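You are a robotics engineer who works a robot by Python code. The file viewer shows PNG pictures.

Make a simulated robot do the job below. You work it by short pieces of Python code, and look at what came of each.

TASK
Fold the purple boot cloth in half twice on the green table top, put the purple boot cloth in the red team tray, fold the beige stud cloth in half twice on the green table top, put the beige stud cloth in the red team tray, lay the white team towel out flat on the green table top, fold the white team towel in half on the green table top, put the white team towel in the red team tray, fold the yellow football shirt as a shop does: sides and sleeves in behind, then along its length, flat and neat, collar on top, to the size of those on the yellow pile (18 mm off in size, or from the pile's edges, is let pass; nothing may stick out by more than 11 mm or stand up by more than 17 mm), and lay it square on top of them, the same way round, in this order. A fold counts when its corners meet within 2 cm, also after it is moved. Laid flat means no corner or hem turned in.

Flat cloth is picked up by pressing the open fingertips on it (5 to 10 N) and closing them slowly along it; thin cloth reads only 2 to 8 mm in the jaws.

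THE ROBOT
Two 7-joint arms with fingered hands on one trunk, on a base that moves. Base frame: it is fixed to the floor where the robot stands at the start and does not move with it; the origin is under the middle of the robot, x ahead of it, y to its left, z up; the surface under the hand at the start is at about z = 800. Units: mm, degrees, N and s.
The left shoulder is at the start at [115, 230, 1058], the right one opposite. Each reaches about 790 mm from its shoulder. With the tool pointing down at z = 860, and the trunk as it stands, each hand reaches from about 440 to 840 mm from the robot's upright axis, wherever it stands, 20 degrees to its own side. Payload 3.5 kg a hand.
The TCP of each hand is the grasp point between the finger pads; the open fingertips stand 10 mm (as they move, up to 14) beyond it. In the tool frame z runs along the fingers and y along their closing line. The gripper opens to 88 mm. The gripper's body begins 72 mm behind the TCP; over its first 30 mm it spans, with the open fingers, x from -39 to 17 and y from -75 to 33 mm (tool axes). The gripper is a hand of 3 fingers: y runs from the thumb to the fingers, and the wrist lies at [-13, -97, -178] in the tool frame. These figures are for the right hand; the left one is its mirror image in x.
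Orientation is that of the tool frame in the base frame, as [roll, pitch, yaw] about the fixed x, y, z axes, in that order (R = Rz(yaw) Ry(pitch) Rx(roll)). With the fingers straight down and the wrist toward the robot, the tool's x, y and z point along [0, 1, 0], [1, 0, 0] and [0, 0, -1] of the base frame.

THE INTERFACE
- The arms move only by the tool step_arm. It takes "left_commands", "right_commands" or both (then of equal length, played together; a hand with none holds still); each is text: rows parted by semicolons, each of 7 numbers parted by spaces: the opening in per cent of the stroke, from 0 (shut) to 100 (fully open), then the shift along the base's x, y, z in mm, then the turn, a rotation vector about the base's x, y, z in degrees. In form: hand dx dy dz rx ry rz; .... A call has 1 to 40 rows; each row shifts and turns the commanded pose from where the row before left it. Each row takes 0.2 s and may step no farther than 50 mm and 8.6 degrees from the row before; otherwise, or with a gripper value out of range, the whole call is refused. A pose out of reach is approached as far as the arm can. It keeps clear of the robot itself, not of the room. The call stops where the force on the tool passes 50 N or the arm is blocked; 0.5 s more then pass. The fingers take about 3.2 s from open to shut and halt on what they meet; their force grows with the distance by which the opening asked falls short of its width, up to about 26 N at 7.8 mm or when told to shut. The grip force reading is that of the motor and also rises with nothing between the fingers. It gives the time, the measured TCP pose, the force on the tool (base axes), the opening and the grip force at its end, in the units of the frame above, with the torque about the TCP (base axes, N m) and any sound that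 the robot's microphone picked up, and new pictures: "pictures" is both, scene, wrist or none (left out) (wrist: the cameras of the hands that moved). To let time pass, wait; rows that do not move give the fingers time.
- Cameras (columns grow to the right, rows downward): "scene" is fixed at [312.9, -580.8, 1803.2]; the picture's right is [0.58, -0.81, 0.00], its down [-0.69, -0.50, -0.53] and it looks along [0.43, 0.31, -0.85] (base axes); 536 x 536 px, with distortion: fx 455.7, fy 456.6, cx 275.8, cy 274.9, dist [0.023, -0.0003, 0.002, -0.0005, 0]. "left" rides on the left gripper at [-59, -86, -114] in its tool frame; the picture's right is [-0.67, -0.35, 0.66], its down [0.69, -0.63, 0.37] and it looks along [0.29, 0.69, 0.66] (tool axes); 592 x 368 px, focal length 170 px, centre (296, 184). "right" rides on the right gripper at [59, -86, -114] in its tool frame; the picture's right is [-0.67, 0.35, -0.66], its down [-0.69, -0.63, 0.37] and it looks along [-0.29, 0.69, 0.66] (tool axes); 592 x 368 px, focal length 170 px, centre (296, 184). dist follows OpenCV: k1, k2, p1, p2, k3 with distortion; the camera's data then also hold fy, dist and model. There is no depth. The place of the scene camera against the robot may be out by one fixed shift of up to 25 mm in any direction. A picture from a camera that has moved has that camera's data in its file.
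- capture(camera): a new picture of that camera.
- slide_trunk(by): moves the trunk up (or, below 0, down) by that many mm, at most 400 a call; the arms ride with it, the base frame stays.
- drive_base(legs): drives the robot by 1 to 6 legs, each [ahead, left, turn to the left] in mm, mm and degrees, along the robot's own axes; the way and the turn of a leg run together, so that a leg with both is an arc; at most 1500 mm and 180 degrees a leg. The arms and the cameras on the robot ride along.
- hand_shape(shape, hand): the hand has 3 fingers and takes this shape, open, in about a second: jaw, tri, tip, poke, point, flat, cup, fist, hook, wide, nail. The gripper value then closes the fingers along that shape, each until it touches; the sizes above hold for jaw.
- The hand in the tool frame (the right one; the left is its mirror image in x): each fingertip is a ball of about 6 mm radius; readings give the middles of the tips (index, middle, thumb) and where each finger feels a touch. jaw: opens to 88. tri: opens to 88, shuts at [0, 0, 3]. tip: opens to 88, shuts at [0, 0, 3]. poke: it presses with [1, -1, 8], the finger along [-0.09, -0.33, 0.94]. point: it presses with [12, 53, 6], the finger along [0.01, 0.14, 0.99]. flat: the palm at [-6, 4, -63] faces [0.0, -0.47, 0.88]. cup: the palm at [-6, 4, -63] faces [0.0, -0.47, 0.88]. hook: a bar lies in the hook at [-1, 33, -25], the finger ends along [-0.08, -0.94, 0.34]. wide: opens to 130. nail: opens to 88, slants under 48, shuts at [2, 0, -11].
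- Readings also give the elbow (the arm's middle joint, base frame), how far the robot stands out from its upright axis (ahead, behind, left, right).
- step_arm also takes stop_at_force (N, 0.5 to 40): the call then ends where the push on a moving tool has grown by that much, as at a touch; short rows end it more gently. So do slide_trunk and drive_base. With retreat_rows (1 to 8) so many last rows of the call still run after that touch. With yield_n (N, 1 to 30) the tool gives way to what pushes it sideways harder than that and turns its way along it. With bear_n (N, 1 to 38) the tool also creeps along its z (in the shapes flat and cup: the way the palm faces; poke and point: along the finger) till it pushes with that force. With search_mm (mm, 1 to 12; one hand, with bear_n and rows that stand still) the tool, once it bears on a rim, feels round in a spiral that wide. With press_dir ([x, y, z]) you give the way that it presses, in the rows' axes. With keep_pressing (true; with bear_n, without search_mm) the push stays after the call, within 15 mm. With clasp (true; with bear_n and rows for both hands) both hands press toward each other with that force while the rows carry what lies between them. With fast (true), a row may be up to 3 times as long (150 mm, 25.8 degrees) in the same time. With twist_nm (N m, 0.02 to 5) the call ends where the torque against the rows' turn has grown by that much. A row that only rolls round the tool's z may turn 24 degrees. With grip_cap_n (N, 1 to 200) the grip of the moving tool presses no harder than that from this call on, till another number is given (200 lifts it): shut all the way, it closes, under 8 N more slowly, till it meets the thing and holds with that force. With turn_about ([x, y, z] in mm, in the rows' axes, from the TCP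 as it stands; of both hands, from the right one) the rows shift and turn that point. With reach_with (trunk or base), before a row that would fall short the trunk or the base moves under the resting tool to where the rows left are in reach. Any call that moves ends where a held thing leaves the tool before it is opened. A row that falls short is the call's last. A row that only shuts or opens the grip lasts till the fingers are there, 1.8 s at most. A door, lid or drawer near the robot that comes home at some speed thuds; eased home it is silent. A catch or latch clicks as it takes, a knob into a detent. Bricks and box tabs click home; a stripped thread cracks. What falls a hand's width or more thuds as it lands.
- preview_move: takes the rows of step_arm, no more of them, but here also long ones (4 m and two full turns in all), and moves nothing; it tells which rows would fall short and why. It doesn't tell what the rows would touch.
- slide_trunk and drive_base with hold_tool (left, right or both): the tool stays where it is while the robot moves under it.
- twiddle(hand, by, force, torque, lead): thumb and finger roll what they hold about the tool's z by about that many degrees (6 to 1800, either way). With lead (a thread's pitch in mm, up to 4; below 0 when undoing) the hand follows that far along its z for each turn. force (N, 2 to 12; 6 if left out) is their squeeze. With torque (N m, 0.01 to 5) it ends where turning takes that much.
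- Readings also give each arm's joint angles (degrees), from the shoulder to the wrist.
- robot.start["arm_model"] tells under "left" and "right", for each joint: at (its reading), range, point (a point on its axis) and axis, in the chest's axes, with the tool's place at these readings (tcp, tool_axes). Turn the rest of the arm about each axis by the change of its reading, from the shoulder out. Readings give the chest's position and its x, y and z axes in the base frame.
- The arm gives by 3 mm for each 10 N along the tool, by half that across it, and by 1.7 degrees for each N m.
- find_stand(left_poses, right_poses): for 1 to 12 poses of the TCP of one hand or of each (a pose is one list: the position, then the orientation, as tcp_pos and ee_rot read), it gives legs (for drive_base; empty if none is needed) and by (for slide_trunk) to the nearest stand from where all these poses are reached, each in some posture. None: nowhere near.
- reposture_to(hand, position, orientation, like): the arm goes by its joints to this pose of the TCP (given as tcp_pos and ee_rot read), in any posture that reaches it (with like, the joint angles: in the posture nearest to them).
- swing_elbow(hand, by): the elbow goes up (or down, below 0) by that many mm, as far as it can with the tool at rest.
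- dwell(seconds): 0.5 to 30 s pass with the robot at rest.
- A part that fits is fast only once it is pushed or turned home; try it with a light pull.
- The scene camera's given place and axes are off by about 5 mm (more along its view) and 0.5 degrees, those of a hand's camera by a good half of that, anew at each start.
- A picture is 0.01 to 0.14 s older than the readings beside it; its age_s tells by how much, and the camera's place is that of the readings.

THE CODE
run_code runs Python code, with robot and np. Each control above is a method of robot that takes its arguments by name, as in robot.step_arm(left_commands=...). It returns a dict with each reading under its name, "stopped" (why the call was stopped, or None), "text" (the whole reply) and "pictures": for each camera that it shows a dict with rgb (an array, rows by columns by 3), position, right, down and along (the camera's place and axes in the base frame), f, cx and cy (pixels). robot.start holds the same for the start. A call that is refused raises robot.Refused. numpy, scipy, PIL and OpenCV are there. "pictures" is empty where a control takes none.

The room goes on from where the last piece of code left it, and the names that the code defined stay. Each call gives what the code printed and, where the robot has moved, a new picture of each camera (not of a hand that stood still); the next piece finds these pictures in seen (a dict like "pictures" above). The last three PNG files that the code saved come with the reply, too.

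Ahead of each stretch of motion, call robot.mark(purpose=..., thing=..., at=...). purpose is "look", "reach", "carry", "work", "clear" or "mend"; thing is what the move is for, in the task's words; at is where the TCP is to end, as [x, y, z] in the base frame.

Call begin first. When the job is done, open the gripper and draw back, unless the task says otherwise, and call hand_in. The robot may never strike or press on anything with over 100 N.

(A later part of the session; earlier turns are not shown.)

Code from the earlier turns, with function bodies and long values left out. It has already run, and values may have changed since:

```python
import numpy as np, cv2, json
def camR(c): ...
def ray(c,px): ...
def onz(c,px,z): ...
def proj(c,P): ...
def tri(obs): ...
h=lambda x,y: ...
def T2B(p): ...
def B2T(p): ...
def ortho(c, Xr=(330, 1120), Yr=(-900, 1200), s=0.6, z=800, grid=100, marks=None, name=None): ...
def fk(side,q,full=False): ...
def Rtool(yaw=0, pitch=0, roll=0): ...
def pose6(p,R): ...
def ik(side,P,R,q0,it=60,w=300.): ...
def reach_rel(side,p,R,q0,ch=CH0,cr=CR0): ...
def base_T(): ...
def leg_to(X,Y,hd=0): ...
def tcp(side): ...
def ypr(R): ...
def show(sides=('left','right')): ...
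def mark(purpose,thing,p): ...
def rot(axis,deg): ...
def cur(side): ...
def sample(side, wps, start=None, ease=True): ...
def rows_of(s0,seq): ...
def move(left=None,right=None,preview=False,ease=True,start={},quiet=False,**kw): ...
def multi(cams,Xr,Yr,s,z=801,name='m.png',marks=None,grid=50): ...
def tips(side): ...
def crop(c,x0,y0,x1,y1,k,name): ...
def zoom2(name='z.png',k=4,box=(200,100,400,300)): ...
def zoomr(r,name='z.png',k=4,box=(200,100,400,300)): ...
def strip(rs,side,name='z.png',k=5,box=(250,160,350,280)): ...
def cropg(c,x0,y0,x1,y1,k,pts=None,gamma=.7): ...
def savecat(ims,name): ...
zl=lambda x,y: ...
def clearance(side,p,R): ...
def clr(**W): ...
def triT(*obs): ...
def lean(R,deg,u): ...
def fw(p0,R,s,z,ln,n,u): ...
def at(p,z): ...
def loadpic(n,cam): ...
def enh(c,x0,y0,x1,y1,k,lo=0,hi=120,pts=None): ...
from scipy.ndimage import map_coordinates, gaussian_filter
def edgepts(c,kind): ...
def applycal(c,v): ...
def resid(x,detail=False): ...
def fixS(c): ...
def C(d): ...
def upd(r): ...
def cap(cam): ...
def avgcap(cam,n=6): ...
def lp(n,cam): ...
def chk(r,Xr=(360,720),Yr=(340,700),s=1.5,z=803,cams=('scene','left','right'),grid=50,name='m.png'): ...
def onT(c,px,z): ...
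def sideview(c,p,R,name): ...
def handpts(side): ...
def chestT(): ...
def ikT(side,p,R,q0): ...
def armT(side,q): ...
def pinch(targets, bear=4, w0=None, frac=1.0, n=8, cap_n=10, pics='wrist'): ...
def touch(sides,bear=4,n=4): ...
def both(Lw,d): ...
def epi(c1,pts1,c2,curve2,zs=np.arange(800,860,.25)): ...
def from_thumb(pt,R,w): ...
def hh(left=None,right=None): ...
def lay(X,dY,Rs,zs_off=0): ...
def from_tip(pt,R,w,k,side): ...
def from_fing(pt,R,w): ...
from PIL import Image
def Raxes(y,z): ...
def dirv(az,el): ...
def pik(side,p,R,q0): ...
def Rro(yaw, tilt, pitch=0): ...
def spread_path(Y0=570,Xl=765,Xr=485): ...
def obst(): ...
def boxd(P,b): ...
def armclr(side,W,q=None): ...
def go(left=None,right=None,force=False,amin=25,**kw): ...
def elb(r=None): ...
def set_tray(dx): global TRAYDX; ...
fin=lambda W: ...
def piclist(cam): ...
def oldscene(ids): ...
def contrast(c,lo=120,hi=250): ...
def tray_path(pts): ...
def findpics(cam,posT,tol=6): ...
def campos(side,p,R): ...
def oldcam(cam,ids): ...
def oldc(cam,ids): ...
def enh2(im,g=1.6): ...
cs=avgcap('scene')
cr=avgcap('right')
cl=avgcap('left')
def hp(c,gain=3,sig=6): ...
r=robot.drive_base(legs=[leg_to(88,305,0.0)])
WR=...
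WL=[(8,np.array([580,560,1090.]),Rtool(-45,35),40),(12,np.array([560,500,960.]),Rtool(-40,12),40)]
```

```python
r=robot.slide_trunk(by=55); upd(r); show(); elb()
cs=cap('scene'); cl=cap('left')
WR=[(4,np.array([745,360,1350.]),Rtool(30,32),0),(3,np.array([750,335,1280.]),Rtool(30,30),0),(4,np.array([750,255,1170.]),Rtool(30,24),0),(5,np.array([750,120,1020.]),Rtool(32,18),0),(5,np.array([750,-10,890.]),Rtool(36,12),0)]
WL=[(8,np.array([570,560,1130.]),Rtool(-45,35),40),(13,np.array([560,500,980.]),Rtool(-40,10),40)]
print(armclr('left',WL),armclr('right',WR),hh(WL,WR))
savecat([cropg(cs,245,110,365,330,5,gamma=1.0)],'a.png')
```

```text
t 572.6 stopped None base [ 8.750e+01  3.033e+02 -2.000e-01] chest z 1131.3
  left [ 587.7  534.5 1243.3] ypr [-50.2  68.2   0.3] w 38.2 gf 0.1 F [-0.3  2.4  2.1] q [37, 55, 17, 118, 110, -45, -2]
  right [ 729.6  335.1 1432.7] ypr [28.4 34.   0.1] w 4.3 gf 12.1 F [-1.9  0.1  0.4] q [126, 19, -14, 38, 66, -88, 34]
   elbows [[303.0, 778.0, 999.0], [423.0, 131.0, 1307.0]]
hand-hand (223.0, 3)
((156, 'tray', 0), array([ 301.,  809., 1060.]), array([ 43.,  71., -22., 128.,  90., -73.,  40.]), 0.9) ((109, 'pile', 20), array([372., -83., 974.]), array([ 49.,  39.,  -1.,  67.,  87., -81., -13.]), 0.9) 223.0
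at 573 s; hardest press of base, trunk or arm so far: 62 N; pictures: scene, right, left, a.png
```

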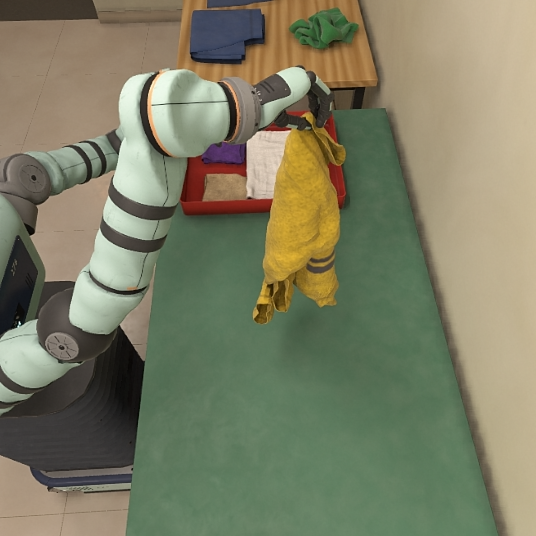

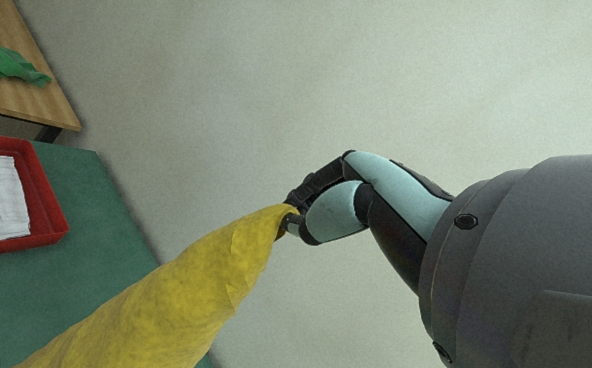

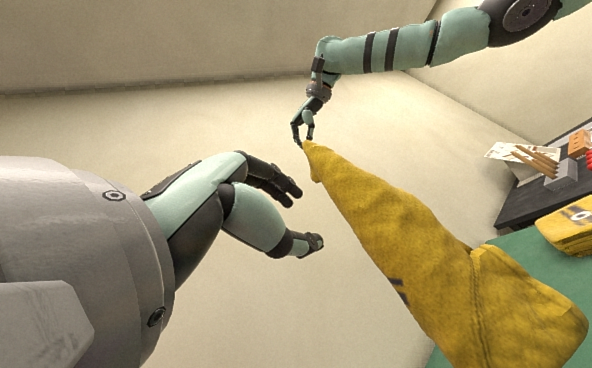

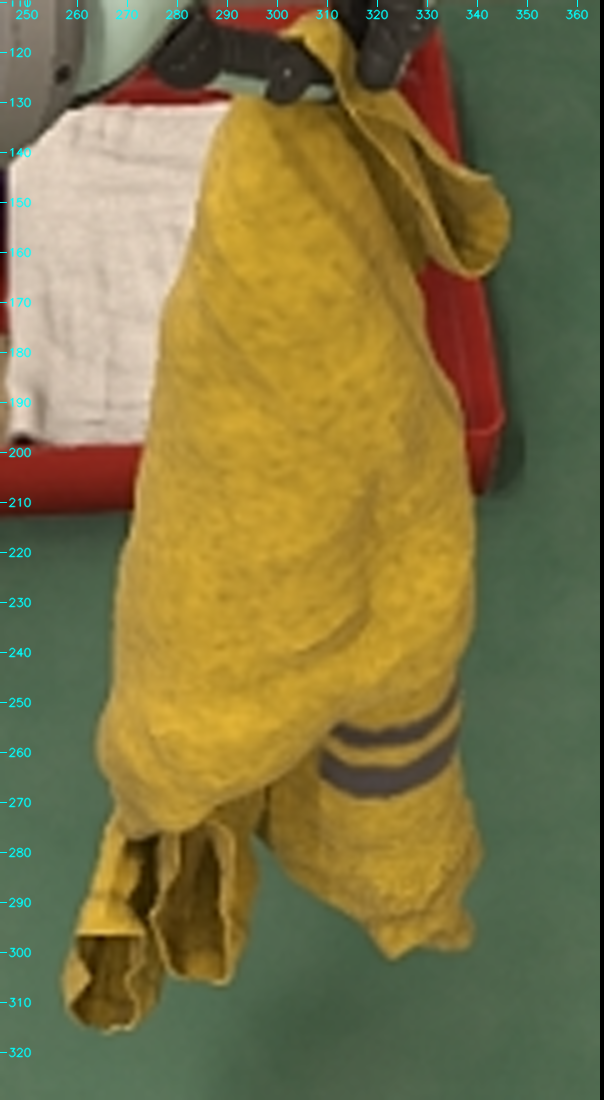

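```python
r=go(left=WL,right=WR,pictures='both'); show()
cs=avgcap('scene'); cr=avgcap('right'); cl=avgcap('left')
savecat([cropg(cs,220,270,400,500,5,gamma=1.0)],'a.png')
savecat([cropg(cl,280,0,520,220,5,gamma=1.0)],'b.png')
```

```text
left forearm clr (156, 'tray', 0) elbow [ 301.  809. 1060.] ikerr 0.9
right forearm clr (109, 'pile', 20) elbow [372. -83. 974.] ikerr 0.9
left clearance (199.5, 'table5')
right clearance (110.5, 'table4')
left 21 rows, max step [19.4  4.2]
right 21 rows, max step [48.7  1.5]
t 580.8 stopped None base [ 8.750e+01  3.033e+02 -2.000e-01] chest z 1130.7
  left [558.9 498.7 982.4] ypr [-39.9  10.   -0.1] w 38.2 gf 0.1 F [-0.2  0.4  2.2] q [42, 72, -22, 128, 91, -72, 40]
  right [746.9 -12.2 891.1] ypr [36.  12.5 -0.3] w 4.3 gf 11.8 F [0.  0.2 0.5] q [48, 39, -1, 70, 87, -81, -12]
  >> ["left joints allow a turn about the tool's z of: [110.0, -80.0]", "right joints allow a turn about the tool's z of: [160.0, -40.0]", 'hardest press of base, trunk or arm so far: 62 N', 'stops so far: 1']
   elbows [[297.0, 808.0, 1066.0], [366.0, -91.0, 970.0]]
t 580.8 stopped None base [ 8.750e+01  3.033e+02 -2.000e-01] chest z 1130.7
  left [558.9 498.7 982.4] ypr [-39.9  10.   -0.1] w 38.2 gf 0.1 F [-0.2  0.4  2.2] q [42, 72, -22, 128, 91, -72, 40]
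  right [746.9 -12.2 891.1] ypr [36.  12.5 -0.3] w 4.3 gf 11.8 F [0.  0.2 0.5] q [48, 39, -1, 70, 87, -81, -12]
at 587 s; hardest press of base, trunk or arm so far: 62 N; pictures: scene, right, left, a.png, b.png
```

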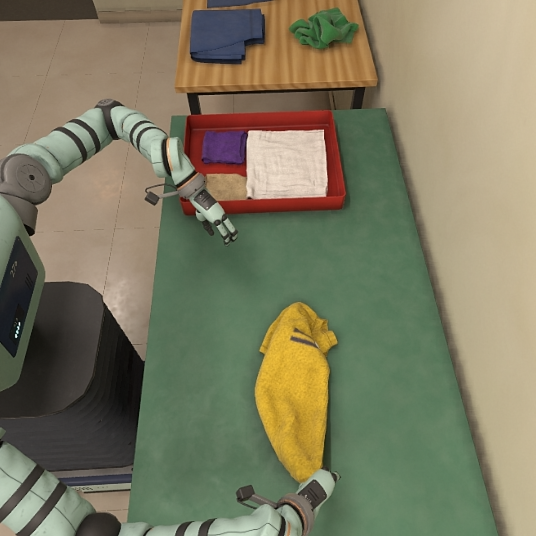

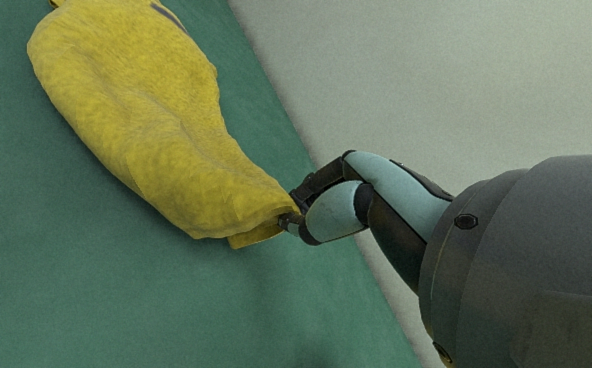

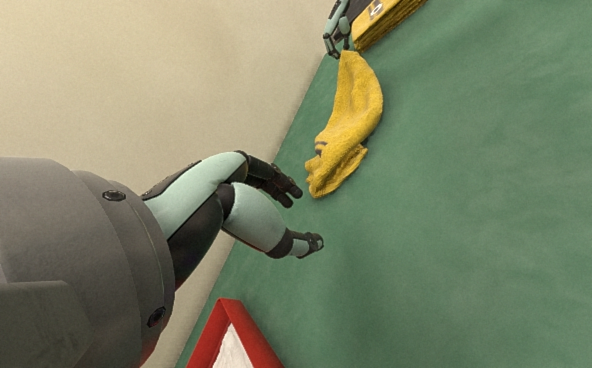

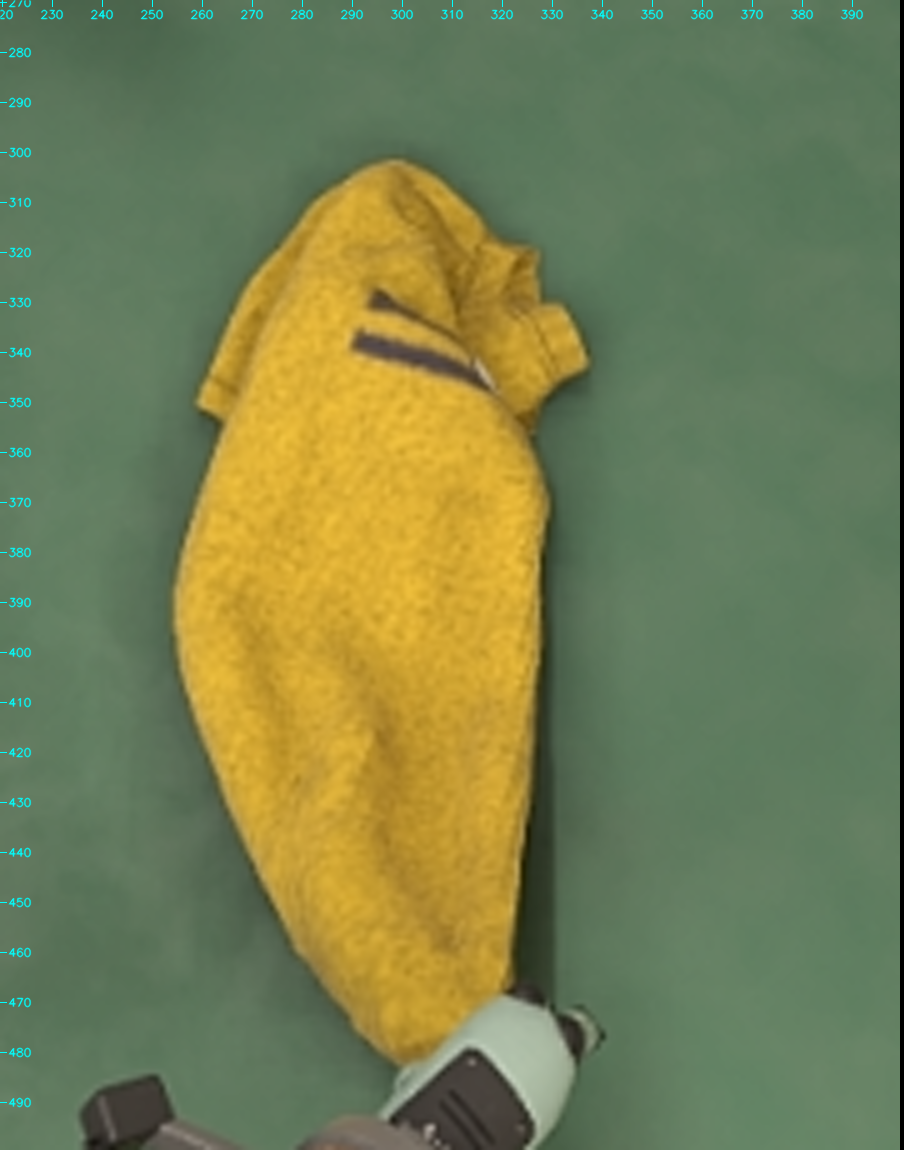

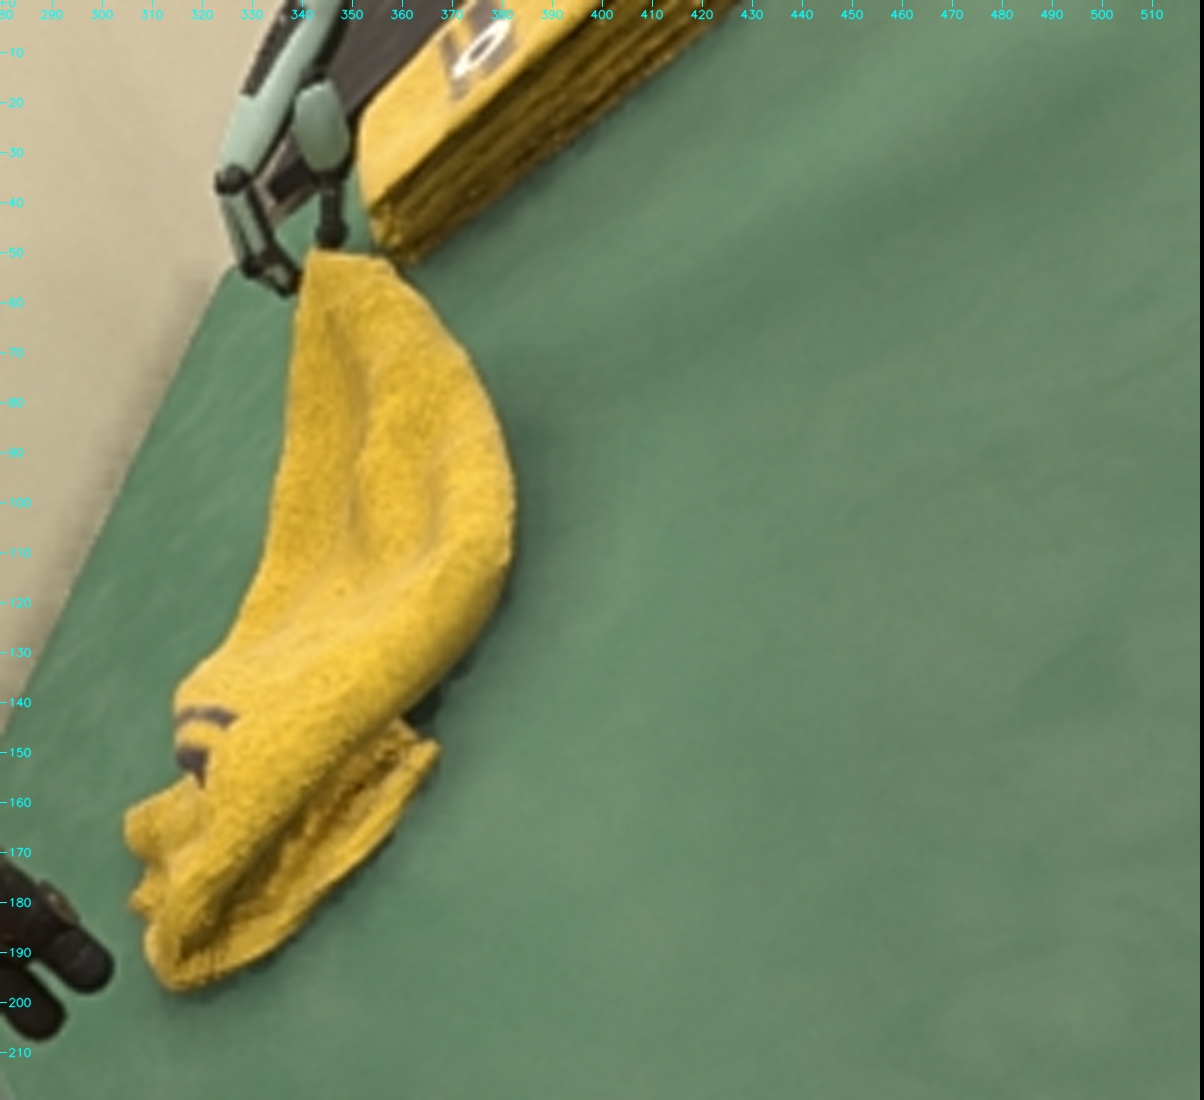

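```python
print(triT((cs,(259.5,350.5)),(cl,(368,149))), triT((cs,(298,302)),(cl,(315,197))), triT((cs,(337,341)),(cl,(305,164))))
zs=np.arange(800,900,0.5)
_=epi(cs,[(261,344),(265,335),(270,325),(277,317)],cl,[(368,149),(360,163),(352,172),(342,181),(332,191),(318,197)],zs)
_=epi(cs,[(255,380),(260,365),(266,350),(272,336),(278,322)],cl,[(382,100),(378,117),(368,133),(358,143),(345,157),(332,172),(320,186)],zs)
```

```text
([639.3, 288.9, 806.1], [[-0.5, 0.4], [-0.7, 0.3]]) ([740.5, 411.2, 810.8], [[-0.1, 0.2], [-0.2, 0.1]]) ([827.9, 304.9, 812.0], [[0.8, -1.2], [1.0, -0.5]])
(261, 344) [644.6 306.7 804.5] 0.11
(265, 335) [655.  330.1 803. ] 0.15
(270, 325) [668.2 354.3 806.5] 0.14
(277, 317) [686.4 375.3 806. ] 0.18
(255, 380) [628.4 214.9 818. ] 0.08
(260, 365) [640.7 249.9 817. ] 0.11
(266, 350) [656.  283.3 823. ] 0.14
(272, 336) [671.5 315.5 828. ] 0.17
(278, 322) [687.4 349.4 831.5] 0.09
at 587 s; hardest press of base, trunk or arm so far: 62 N; pictures: none, as the robot has not moved
```

```python
pr,Rr_=tcp('right')
mark('clear','yellow football shirt',pr+[0,-20,30])
r=go(right=[(5,pr+[0,-8,-25],Rr_,(8,30)),(3,pr+[-18,-30,25],Rr_,30)],quiet=True)
Rg=Rtool(22,3); u=dirv(22,0)
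pf=np.array([664,299,811.]); g=from_fing(pf,Rg,26)
mark('reach','yellow football shirt',g)
WR=[(6,np.array([640,130,930.]),Rtool(28,6),28),(6,g-14*u+[0,0,30],Rg,26)]
WL=[(12,np.array([580,560,980.]),Rtool(-40,10),40)]
print(hh(WL,WR))
r=go(left=WL,right=WR,pictures='both'); show()
cs=avgcap('scene'); cr=avgcap('right'); cl=avgcap('left')
savecat([cropg(cr,180,120,380,300,5,pts=[pf],gamma=1.0),cropg(cl,290,60,420,220,5,pts=[pf],gamma=1.0)],'a.png')
```

```text
right forearm clr (89, 'pile', 4) elbow [ 356. -109.  978.] ikerr 0.4
right clearance (86.3, 'table4')
  >> ["right joints allow a turn about the tool's z of: [170.0, -50.0]", 'hardest press of base, trunk or arm so far: 62 N', 'stops so far: 1']
   elbows [[297.0, 808.0, 1065.0], [355.0, -113.0, 979.0]]
hand-hand (219.5, 11)
219.5
left forearm clr (195, 'tray', 0) elbow [ 271.  822. 1070.] ikerr 0.2
right forearm clr (68, 'table', 11) elbow [374.  22. 917.] ikerr 0.4
left clearance (189.3, 'trayR4')
right clearance (58.9, 'table5')
left 12 rows, max step [8. 0.]
right 12 rows, max step [43.1  1.7]
t 592.8 stopped None base [ 8.750e+01  3.033e+02 -2.000e-01] chest z 1131.2
  left [579.8 560.  979.8] ypr [-40.5   9.8   0.2] w 38.2 gf 0.1 F [ 0.9  0.6 -0.7] q [35, 76, -15, 120, 100, -67, 22]
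  right [633.7 286.6 843.9] ypr [22.1  3.1  0.1] w 26.5 gf 0.1 F [-0.6 -0.6  1.4] q [48, 18, -35, 99, 49, -97, 60]
  >> ["left joints allow a turn about the tool's z of: [90.0, -90.0]", "right joints allow a turn about the tool's z of: [70.0, -130.0]", 'hardest press of base, trunk or arm so far: 62 N', 'stops so far: 1']
   elbows [[269.0, 823.0, 1075.0], [372.0, 22.0, 916.0]]
t 592.8 stopped None base [ 8.750e+01  3.033e+02 -2.000e-01] chest z 1131.2
  left [579.8 560.  979.8] ypr [-40.5   9.8   0.2] w 38.2 gf 0.1 F [ 0.9  0.6 -0.7] q [35, 76, -15, 120, 100, -67, 22]
  right [633.7 286.6 843.9] ypr [22.1  3.1  0.1] w 26.5 gf 0.1 F [-0.6 -0.6  1.4] q [48, 18, -35, 99, 49, -97, 60]
at 593 s; hardest press of base, trunk or arm so far: 62 N; pictures: scene, right, left, a.png
```

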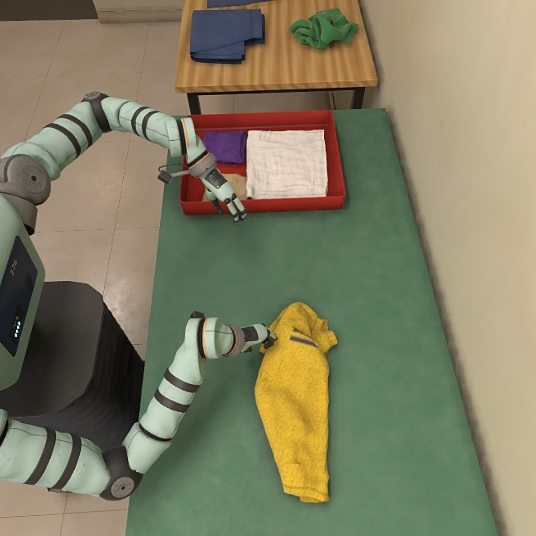

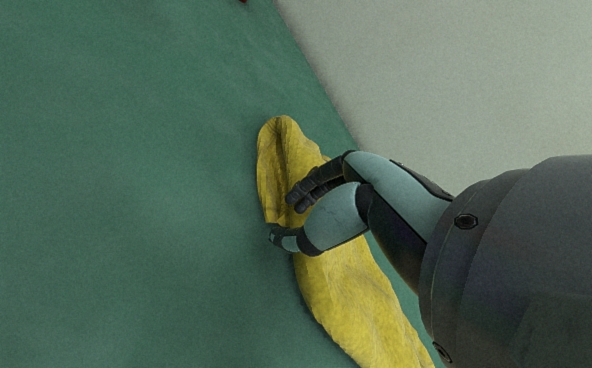

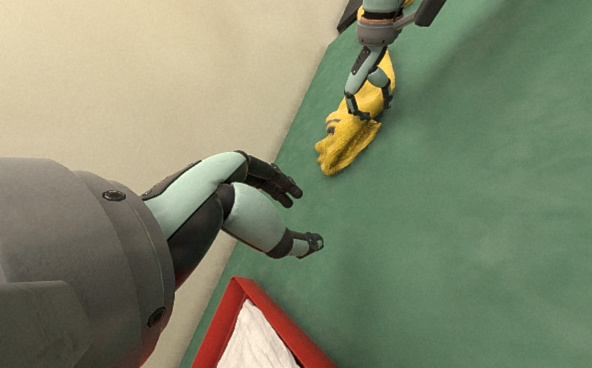

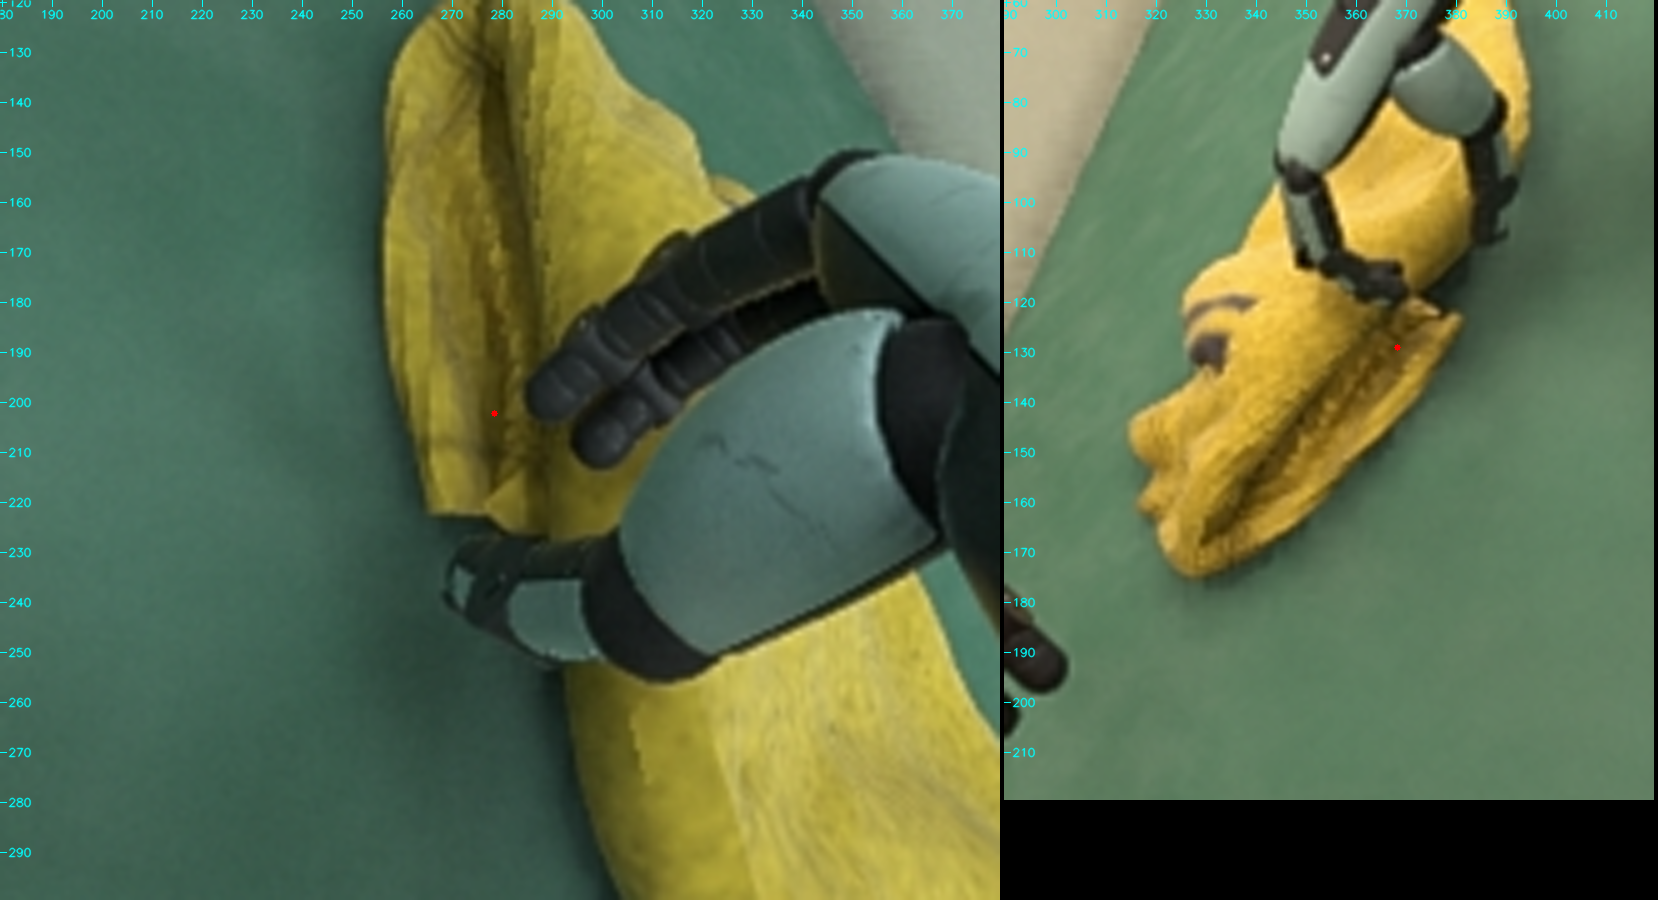

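```python
pf=np.array([662,301,811.]); g=from_fing(pf,Rg,26)
r=go(right=[(3,g-8*u+[0,0,8],Rg,26),(3,g+[0,0,2],Rg,26)],quiet=True)
touch(['right'],bear=4)
r=pinch({'right':+1},bear=4,cap_n=12)
pr,Rr_=tcp('right')
mark('work','yellow football shirt',pr+[-40,0,50])
r=go(right=[(4,pr+[-35,0,45],Rg,0)],quiet=True,pictures='both'); show()
cr=avgcap('right'); cl=avgcap('left')
savecat([cropg(cr,180,120,380,300,5,gamma=1.0),cropg(cl,290,60,420,220,5,gamma=1.0)],'a.png')
```

```text
right forearm clr (63, 'table', 2) elbow [371.  30. 914.] ikerr 0.3
right clearance (30.9, 'table5')
  >> ["right joints allow a turn about the tool's z of: [70.0, -110.0]", 'hardest press of base, trunk or arm so far: 62 N', 'stops so far: 1']
   elbows [[269.0, 823.0, 1075.0], [370.0, 28.0, 912.0]]
right 4 rows, max step [0. 0.]
t 595.3 stopped None base [ 8.750e+01  3.033e+02 -2.000e-01] chest z 1131.2
  right [643.6 293.8 813.9] ypr [22.1  3.1  0. ] w 26.5 gf 0.1 F [-0.4  0.   2.6] q [48, 17, -37, 94, 45, -90, 57]
  >> ["right joints allow a turn about the tool's z of: [70.0, -110.0]", 'hardest press of base, trunk or arm so far: 62 N', 'stops so far: 1']
right 11 rows, max step [1.4 0. ]
t 598.1 stopped None base [ 8.750e+01  3.033e+02 -2.000e-01] chest z 1131.2
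  right [654.1 298.  812.1] ypr [22.1  3.1  0. ] w 3.1 gf 12.2 F [-1.   0.7  2.5] q [49, 17, -37, 90, 44, -88, 56]
  >> ["right joints allow a turn about the tool's z of: [70.0, -100.0]", 'hardest press of base, trunk or arm so far: 62 N', 'stops so far: 1']
right [[5.3, 4.0, 1.6], [-8.7, 4.9, 2.0], [0.1, -1.5, -0.2]]
right forearm clr (64, 'table', 3) elbow [371.  33. 914.] ikerr 0.3
right clearance (34.9, 'table5')
  >> ["right joints allow a turn about the tool's z of: [60.0, -150.0]", 'hardest press of base, trunk or arm so far: 62 N', 'stops so far: 1']
   elbows [[269.0, 823.0, 1075.0], [371.0, 34.0, 912.0]]
t 599.8 stopped None base [ 8.750e+01  3.033e+02 -2.000e-01] chest z 1131.2
  left [579.7 560.1 979.9] ypr [-40.5   9.8   0.2] w 38.2 gf 0.2 F [ 0.8  0.7 -0.6] q [35, 76, -15, 120, 100, -67, 22]
  right [619.  297.8 856.6] ypr [21.7  2.9  0.1] w 1.2 gf 12.4 F [-0.3 -0.8  1.2] q [48, 16, -34, 102, 50, -103, 64]
at 600 s; hardest press of base, trunk or arm so far: 62 N; pictures: scene, right, a.png
```

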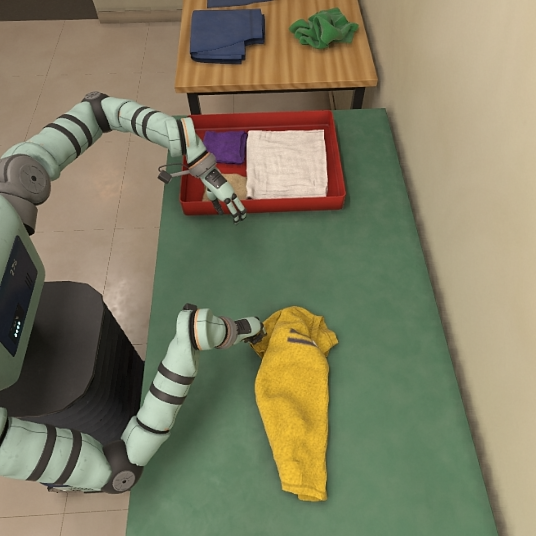

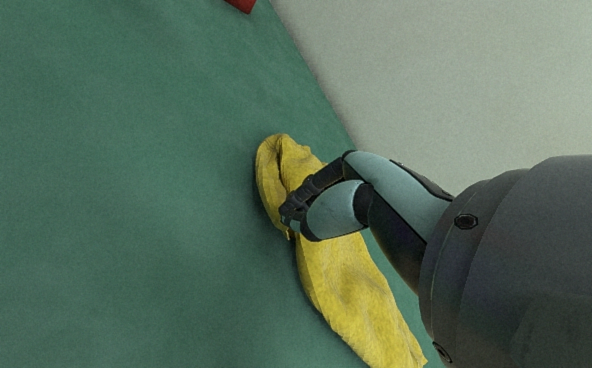

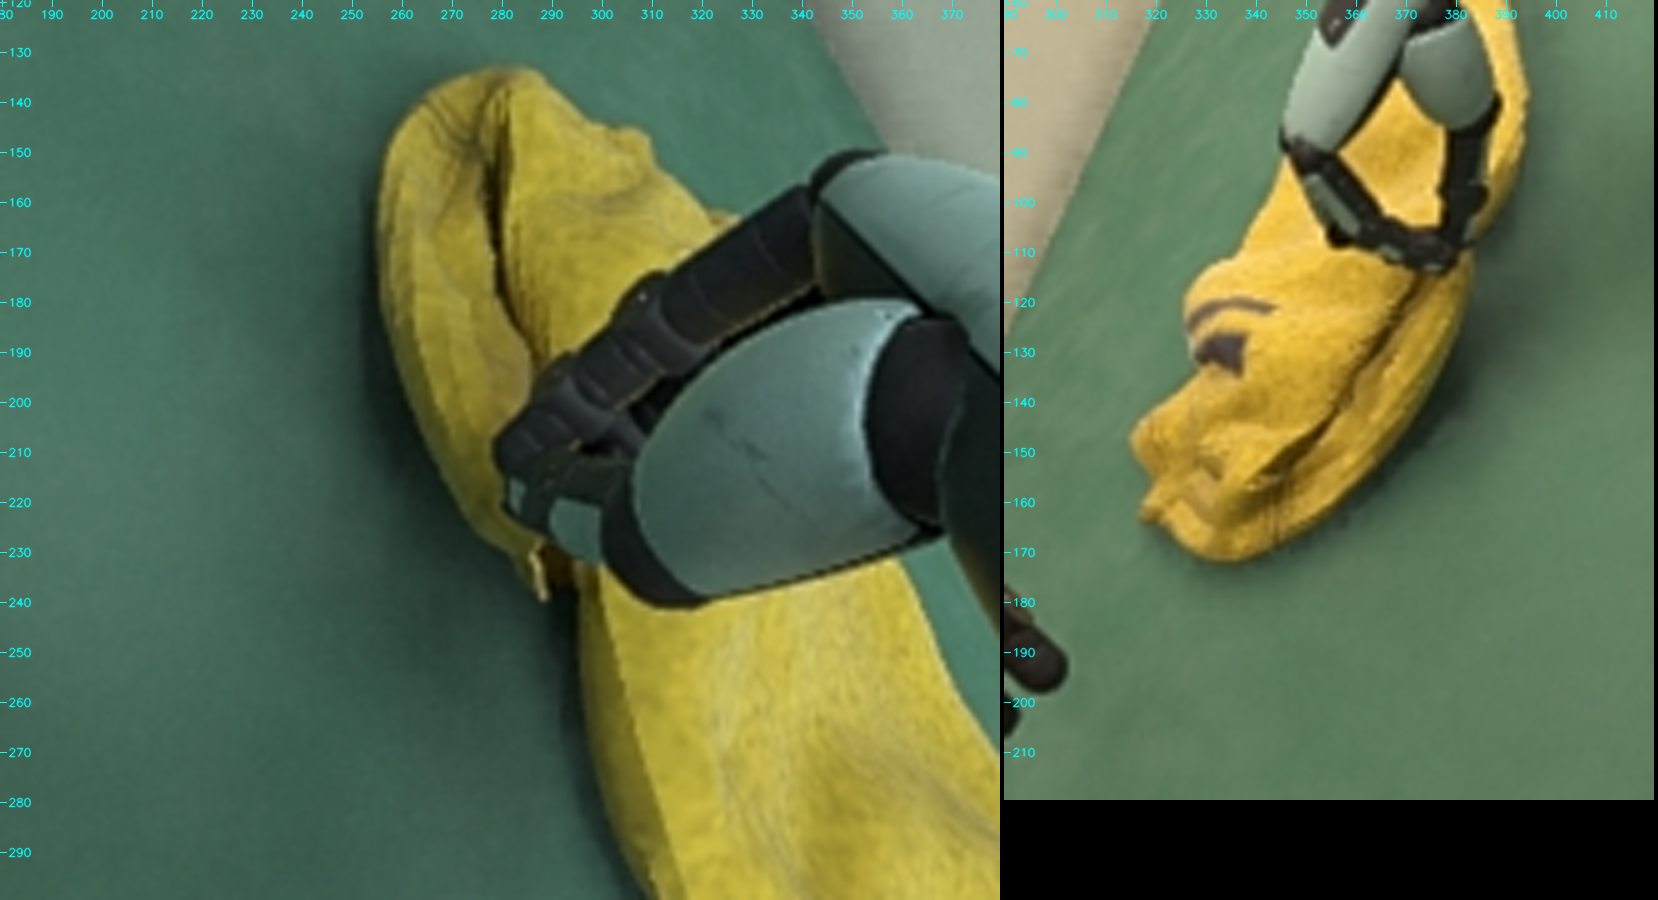

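```python
cs=avgcap('scene')
multi([cs,cl,cr],(590,760),(240,430),2.8,z=812,marks=[[654,298,812]])
savecat([cropg(cs,235,295,345,380,9,gamma=1.0)],'a.png')
```

```text
at 600 s; hardest press of base, trunk or arm so far: 62 N; pictures: m.png, a.png
```

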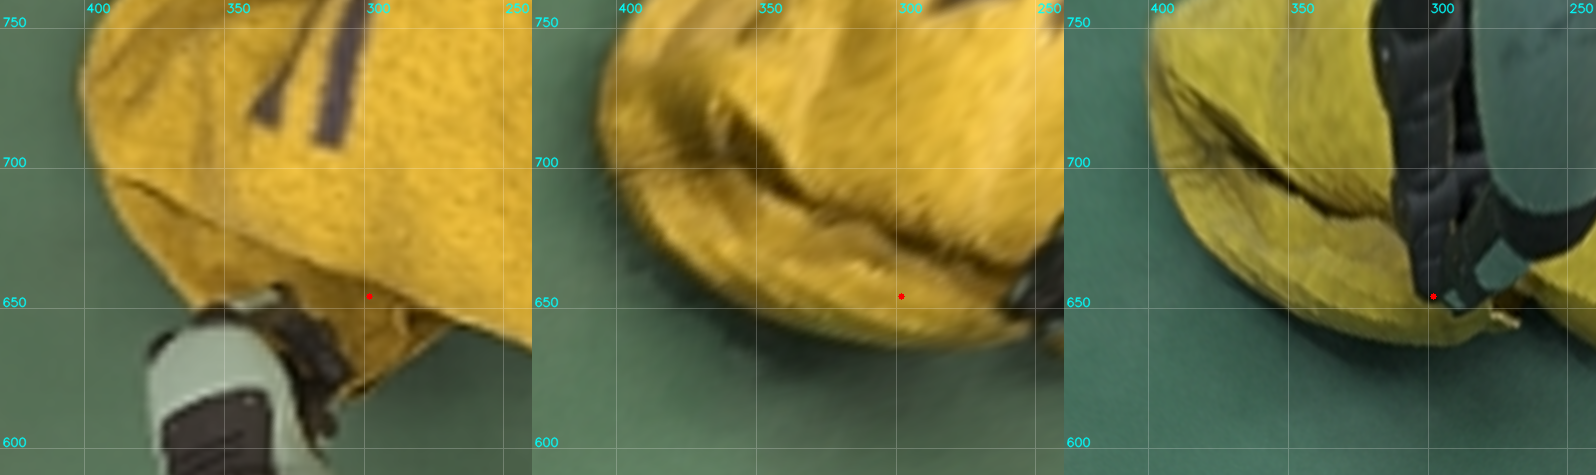

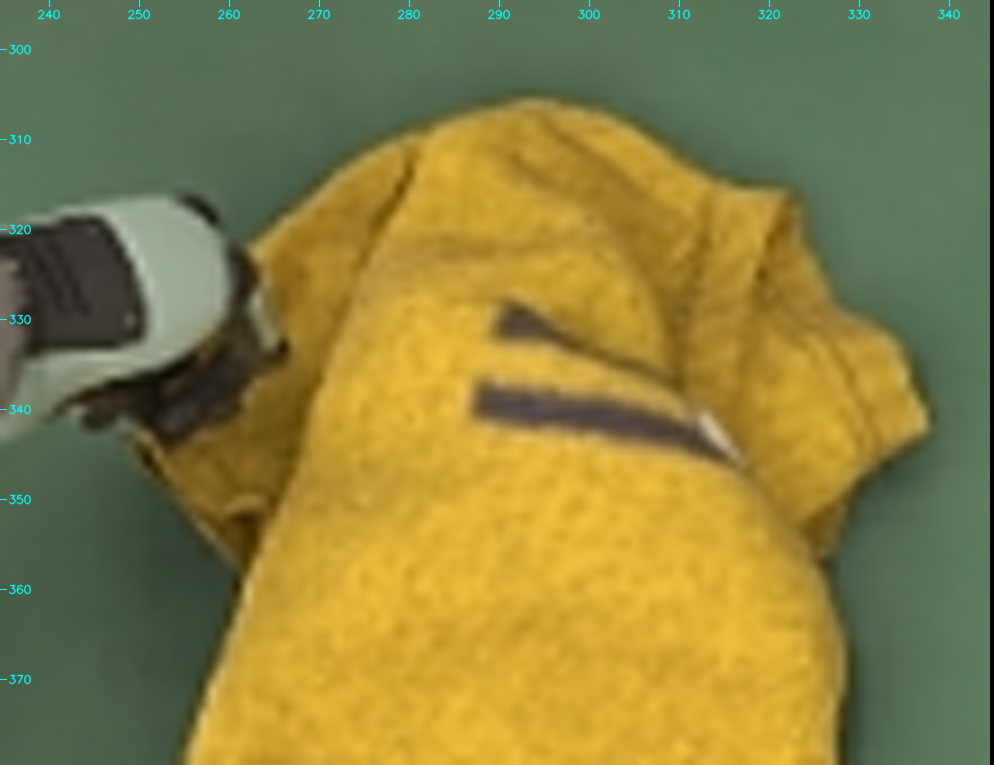

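```python
Rg=Rtool(32,3); u=dirv(32,0)
p1=np.array([578,300,818.])
mark('mend','yellow football shirt',p1)
r=go(right=[(5,p1,Rg,0),(4,p1-4*u,Rg,(8,34)),(3,p1+8*u+[0,0,32],Rg,38)],quiet=True,pictures='both'); show()
cs=avgcap('scene'); cr=avgcap('right'); cl=avgcap('left')
multi([cs,cl,cr],(540,760),(220,430),2.4,z=806)
savecat([cropg(cr,180,120,380,300,5,gamma=1.0),cropg(cl,290,60,440,220,5,gamma=1.0)],'a.png')
```

```text
right forearm clr (49, 'table', 5) elbow [359.  16. 906.] ikerr 0.5
right clearance (33.7, 'table5')
  >> ["right joints allow a turn about the tool's z of: [60.0, -280.0]", 'hardest press of base, trunk or arm so far: 62 N', 'stops so far: 1']
   elbows [[269.0, 823.0, 1075.0], [360.0, 17.0, 905.0]]
t 603.4 stopped None base [ 8.750e+01  3.033e+02 -2.000e-01] chest z 1131.1
  left [579.7 560.  979.8] ypr [-40.5   9.8   0.2] w 38.2 gf 0.1 F [ 0.9  0.6 -0.7] q [35, 76, -15, 120, 100, -67, 22]
  right [585.  305.1 849.8] ypr [31.9  2.8 -0.1] w 38.2 gf 0.0 F [-0.7 -0.1 -0.5] q [45, 19, -37, 108, 54, -100, 57]
at 603 s; hardest press of base, trunk or arm so far: 62 N; pictures: scene, right, m.png, a.png
```

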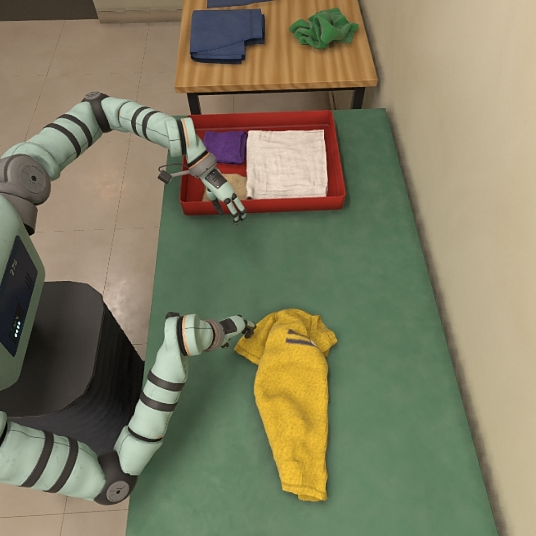

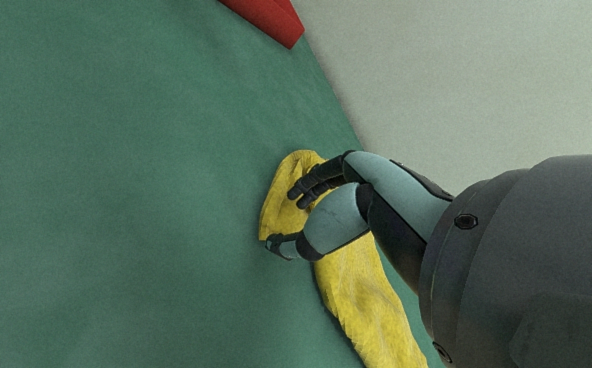

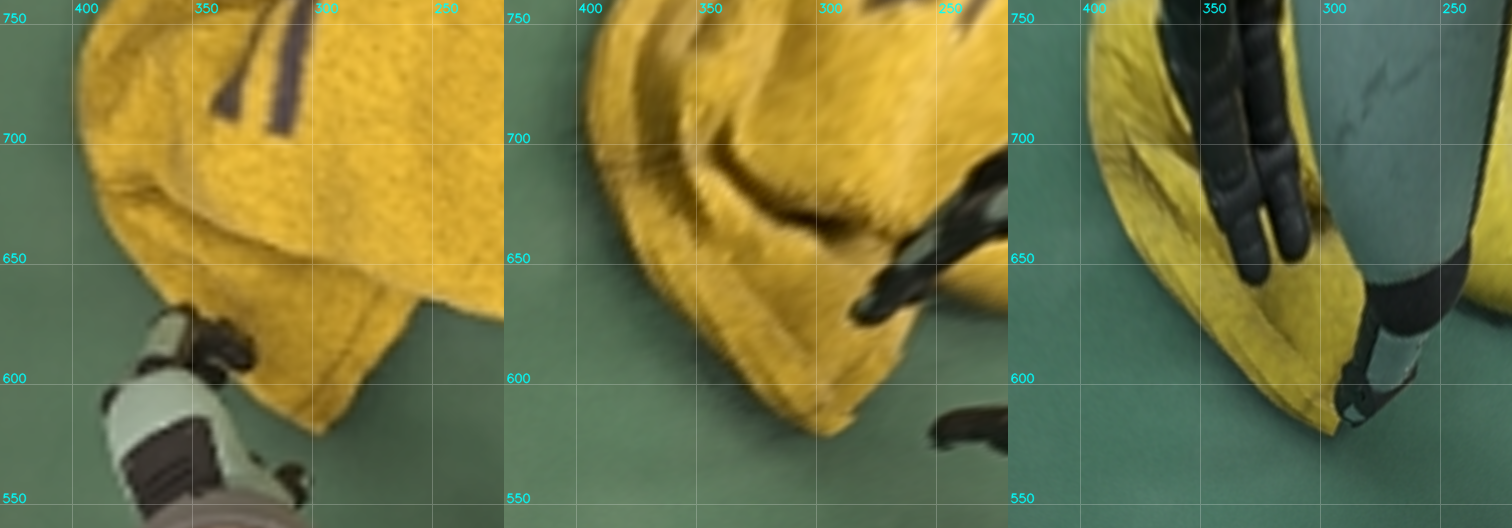

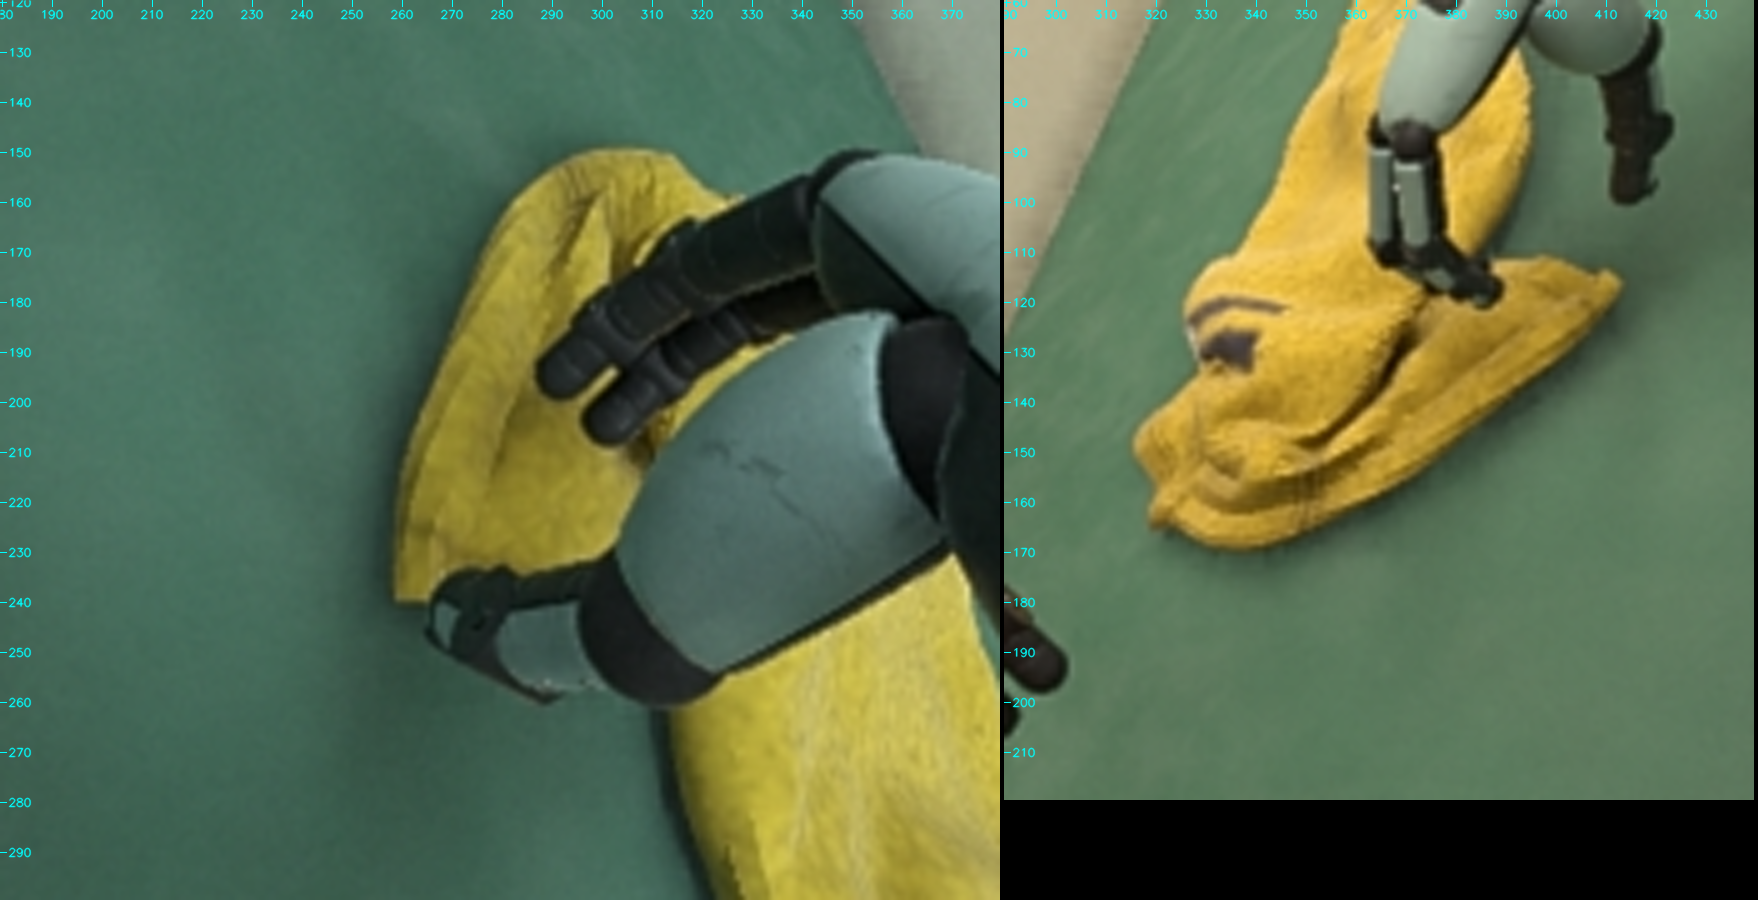

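```python
Rg=Rtool(20,3); u=dirv(20,0)
pf=np.array([618,308,810.]); g=from_fing(pf,Rg,38)
mark('reach','yellow football shirt',g)
r=go(right=[(2,g+[0,0,22],Rg,38),(3,g+[0,0,2],Rg,38)],quiet=True)
touch(['right'],bear=4)
r=pinch({'right':+1},bear=4,cap_n=12)
pr,Rr_=tcp('right')
mark('work','yellow football shirt',[720,330,1420])
r=go(right=[(4,pr+[5,0,60],Rg,0)],quiet=True,pictures='wrist'); show()
cr=cap('right'); savecat([cropg(cr,200,130,380,290,5,gamma=1.0)],'a.png')
```

```text
right forearm clr (46, 'table', 4) elbow [344.  28. 892.] ikerr 0.9
right clearance (29.6, 'table5')
  >> ["right joints allow a turn about the tool's z of: [50.0, -280.0]", 'hardest press of base, trunk or arm so far: 62 N', 'stops so far: 1']
   elbows [[269.0, 823.0, 1075.0], [344.0, 27.0, 891.0]]
right 4 rows, max step [0. 0.]
t 605.9 stopped None base [ 8.750e+01  3.033e+02 -2.000e-01] chest z 1131.1
  right [594.1 298.7 812.9] ypr [20.   3.  -0.2] w 38.2 gf 0.1 F [ 0.3 -0.2  1.5] q [42, 16, -39, 104, 42, -99, 66]
  >> ["right joints allow a turn about the tool's z of: [50.0, -280.0]", 'hardest press of base, trunk or arm so far: 62 N', 'stops so far: 1']
right 11 rows, max step [2.1 0. ]
t 608.6 stopped None base [ 8.750e+01  3.033e+02 -2.000e-01] chest z 1131.2
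  right [610.1 305.  809.8] ypr [20.   3.1 -0.3] w 8.6 gf 11.9 F [ 0.4 -1.2  4.5] q [44, 15, -39, 100, 41, -96, 64]
  >> ["right joints allow a turn about the tool's z of: [50.0, -140.0]", 'hardest press of base, trunk or arm so far: 62 N', 'stops so far: 1']
right [[4.6, 7.5, 1.7], [-9.2, 6.1, 0.7], [1.5, -3.9, 0.1]]
right forearm clr (51, 'table', 0) elbow [372.  46. 913.] ikerr 0.8
right clearance (35.0, 'table5')
  >> ["right joints allow a turn about the tool's z of: [50.0, -150.0]", 'hardest press of base, trunk or arm so far: 62 N', 'stops so far: 1']
   elbows [[269.0, 823.0, 1075.0], [370.0, 46.0, 911.0]]
t 610.0 stopped None base [ 8.750e+01  3.033e+02 -2.000e-01] chest z 1131.1
  left [579.7 560.1 979.9] ypr [-40.5   9.8   0.2] w 38.2 gf 0.0 F [ 0.5  0.4 -0.1] q [35, 76, -15, 120, 100, -67, 22]
  right [615.  305.5 868.7] ypr [20.   3.1  0.3] w 4.3 gf 12.3 F [0.2 0.1 1.4] q [48, 14, -33, 103, 50, -108, 67]
at 610 s; hardest press of base, trunk or arm so far: 62 N; pictures: scene, right, a.png
```

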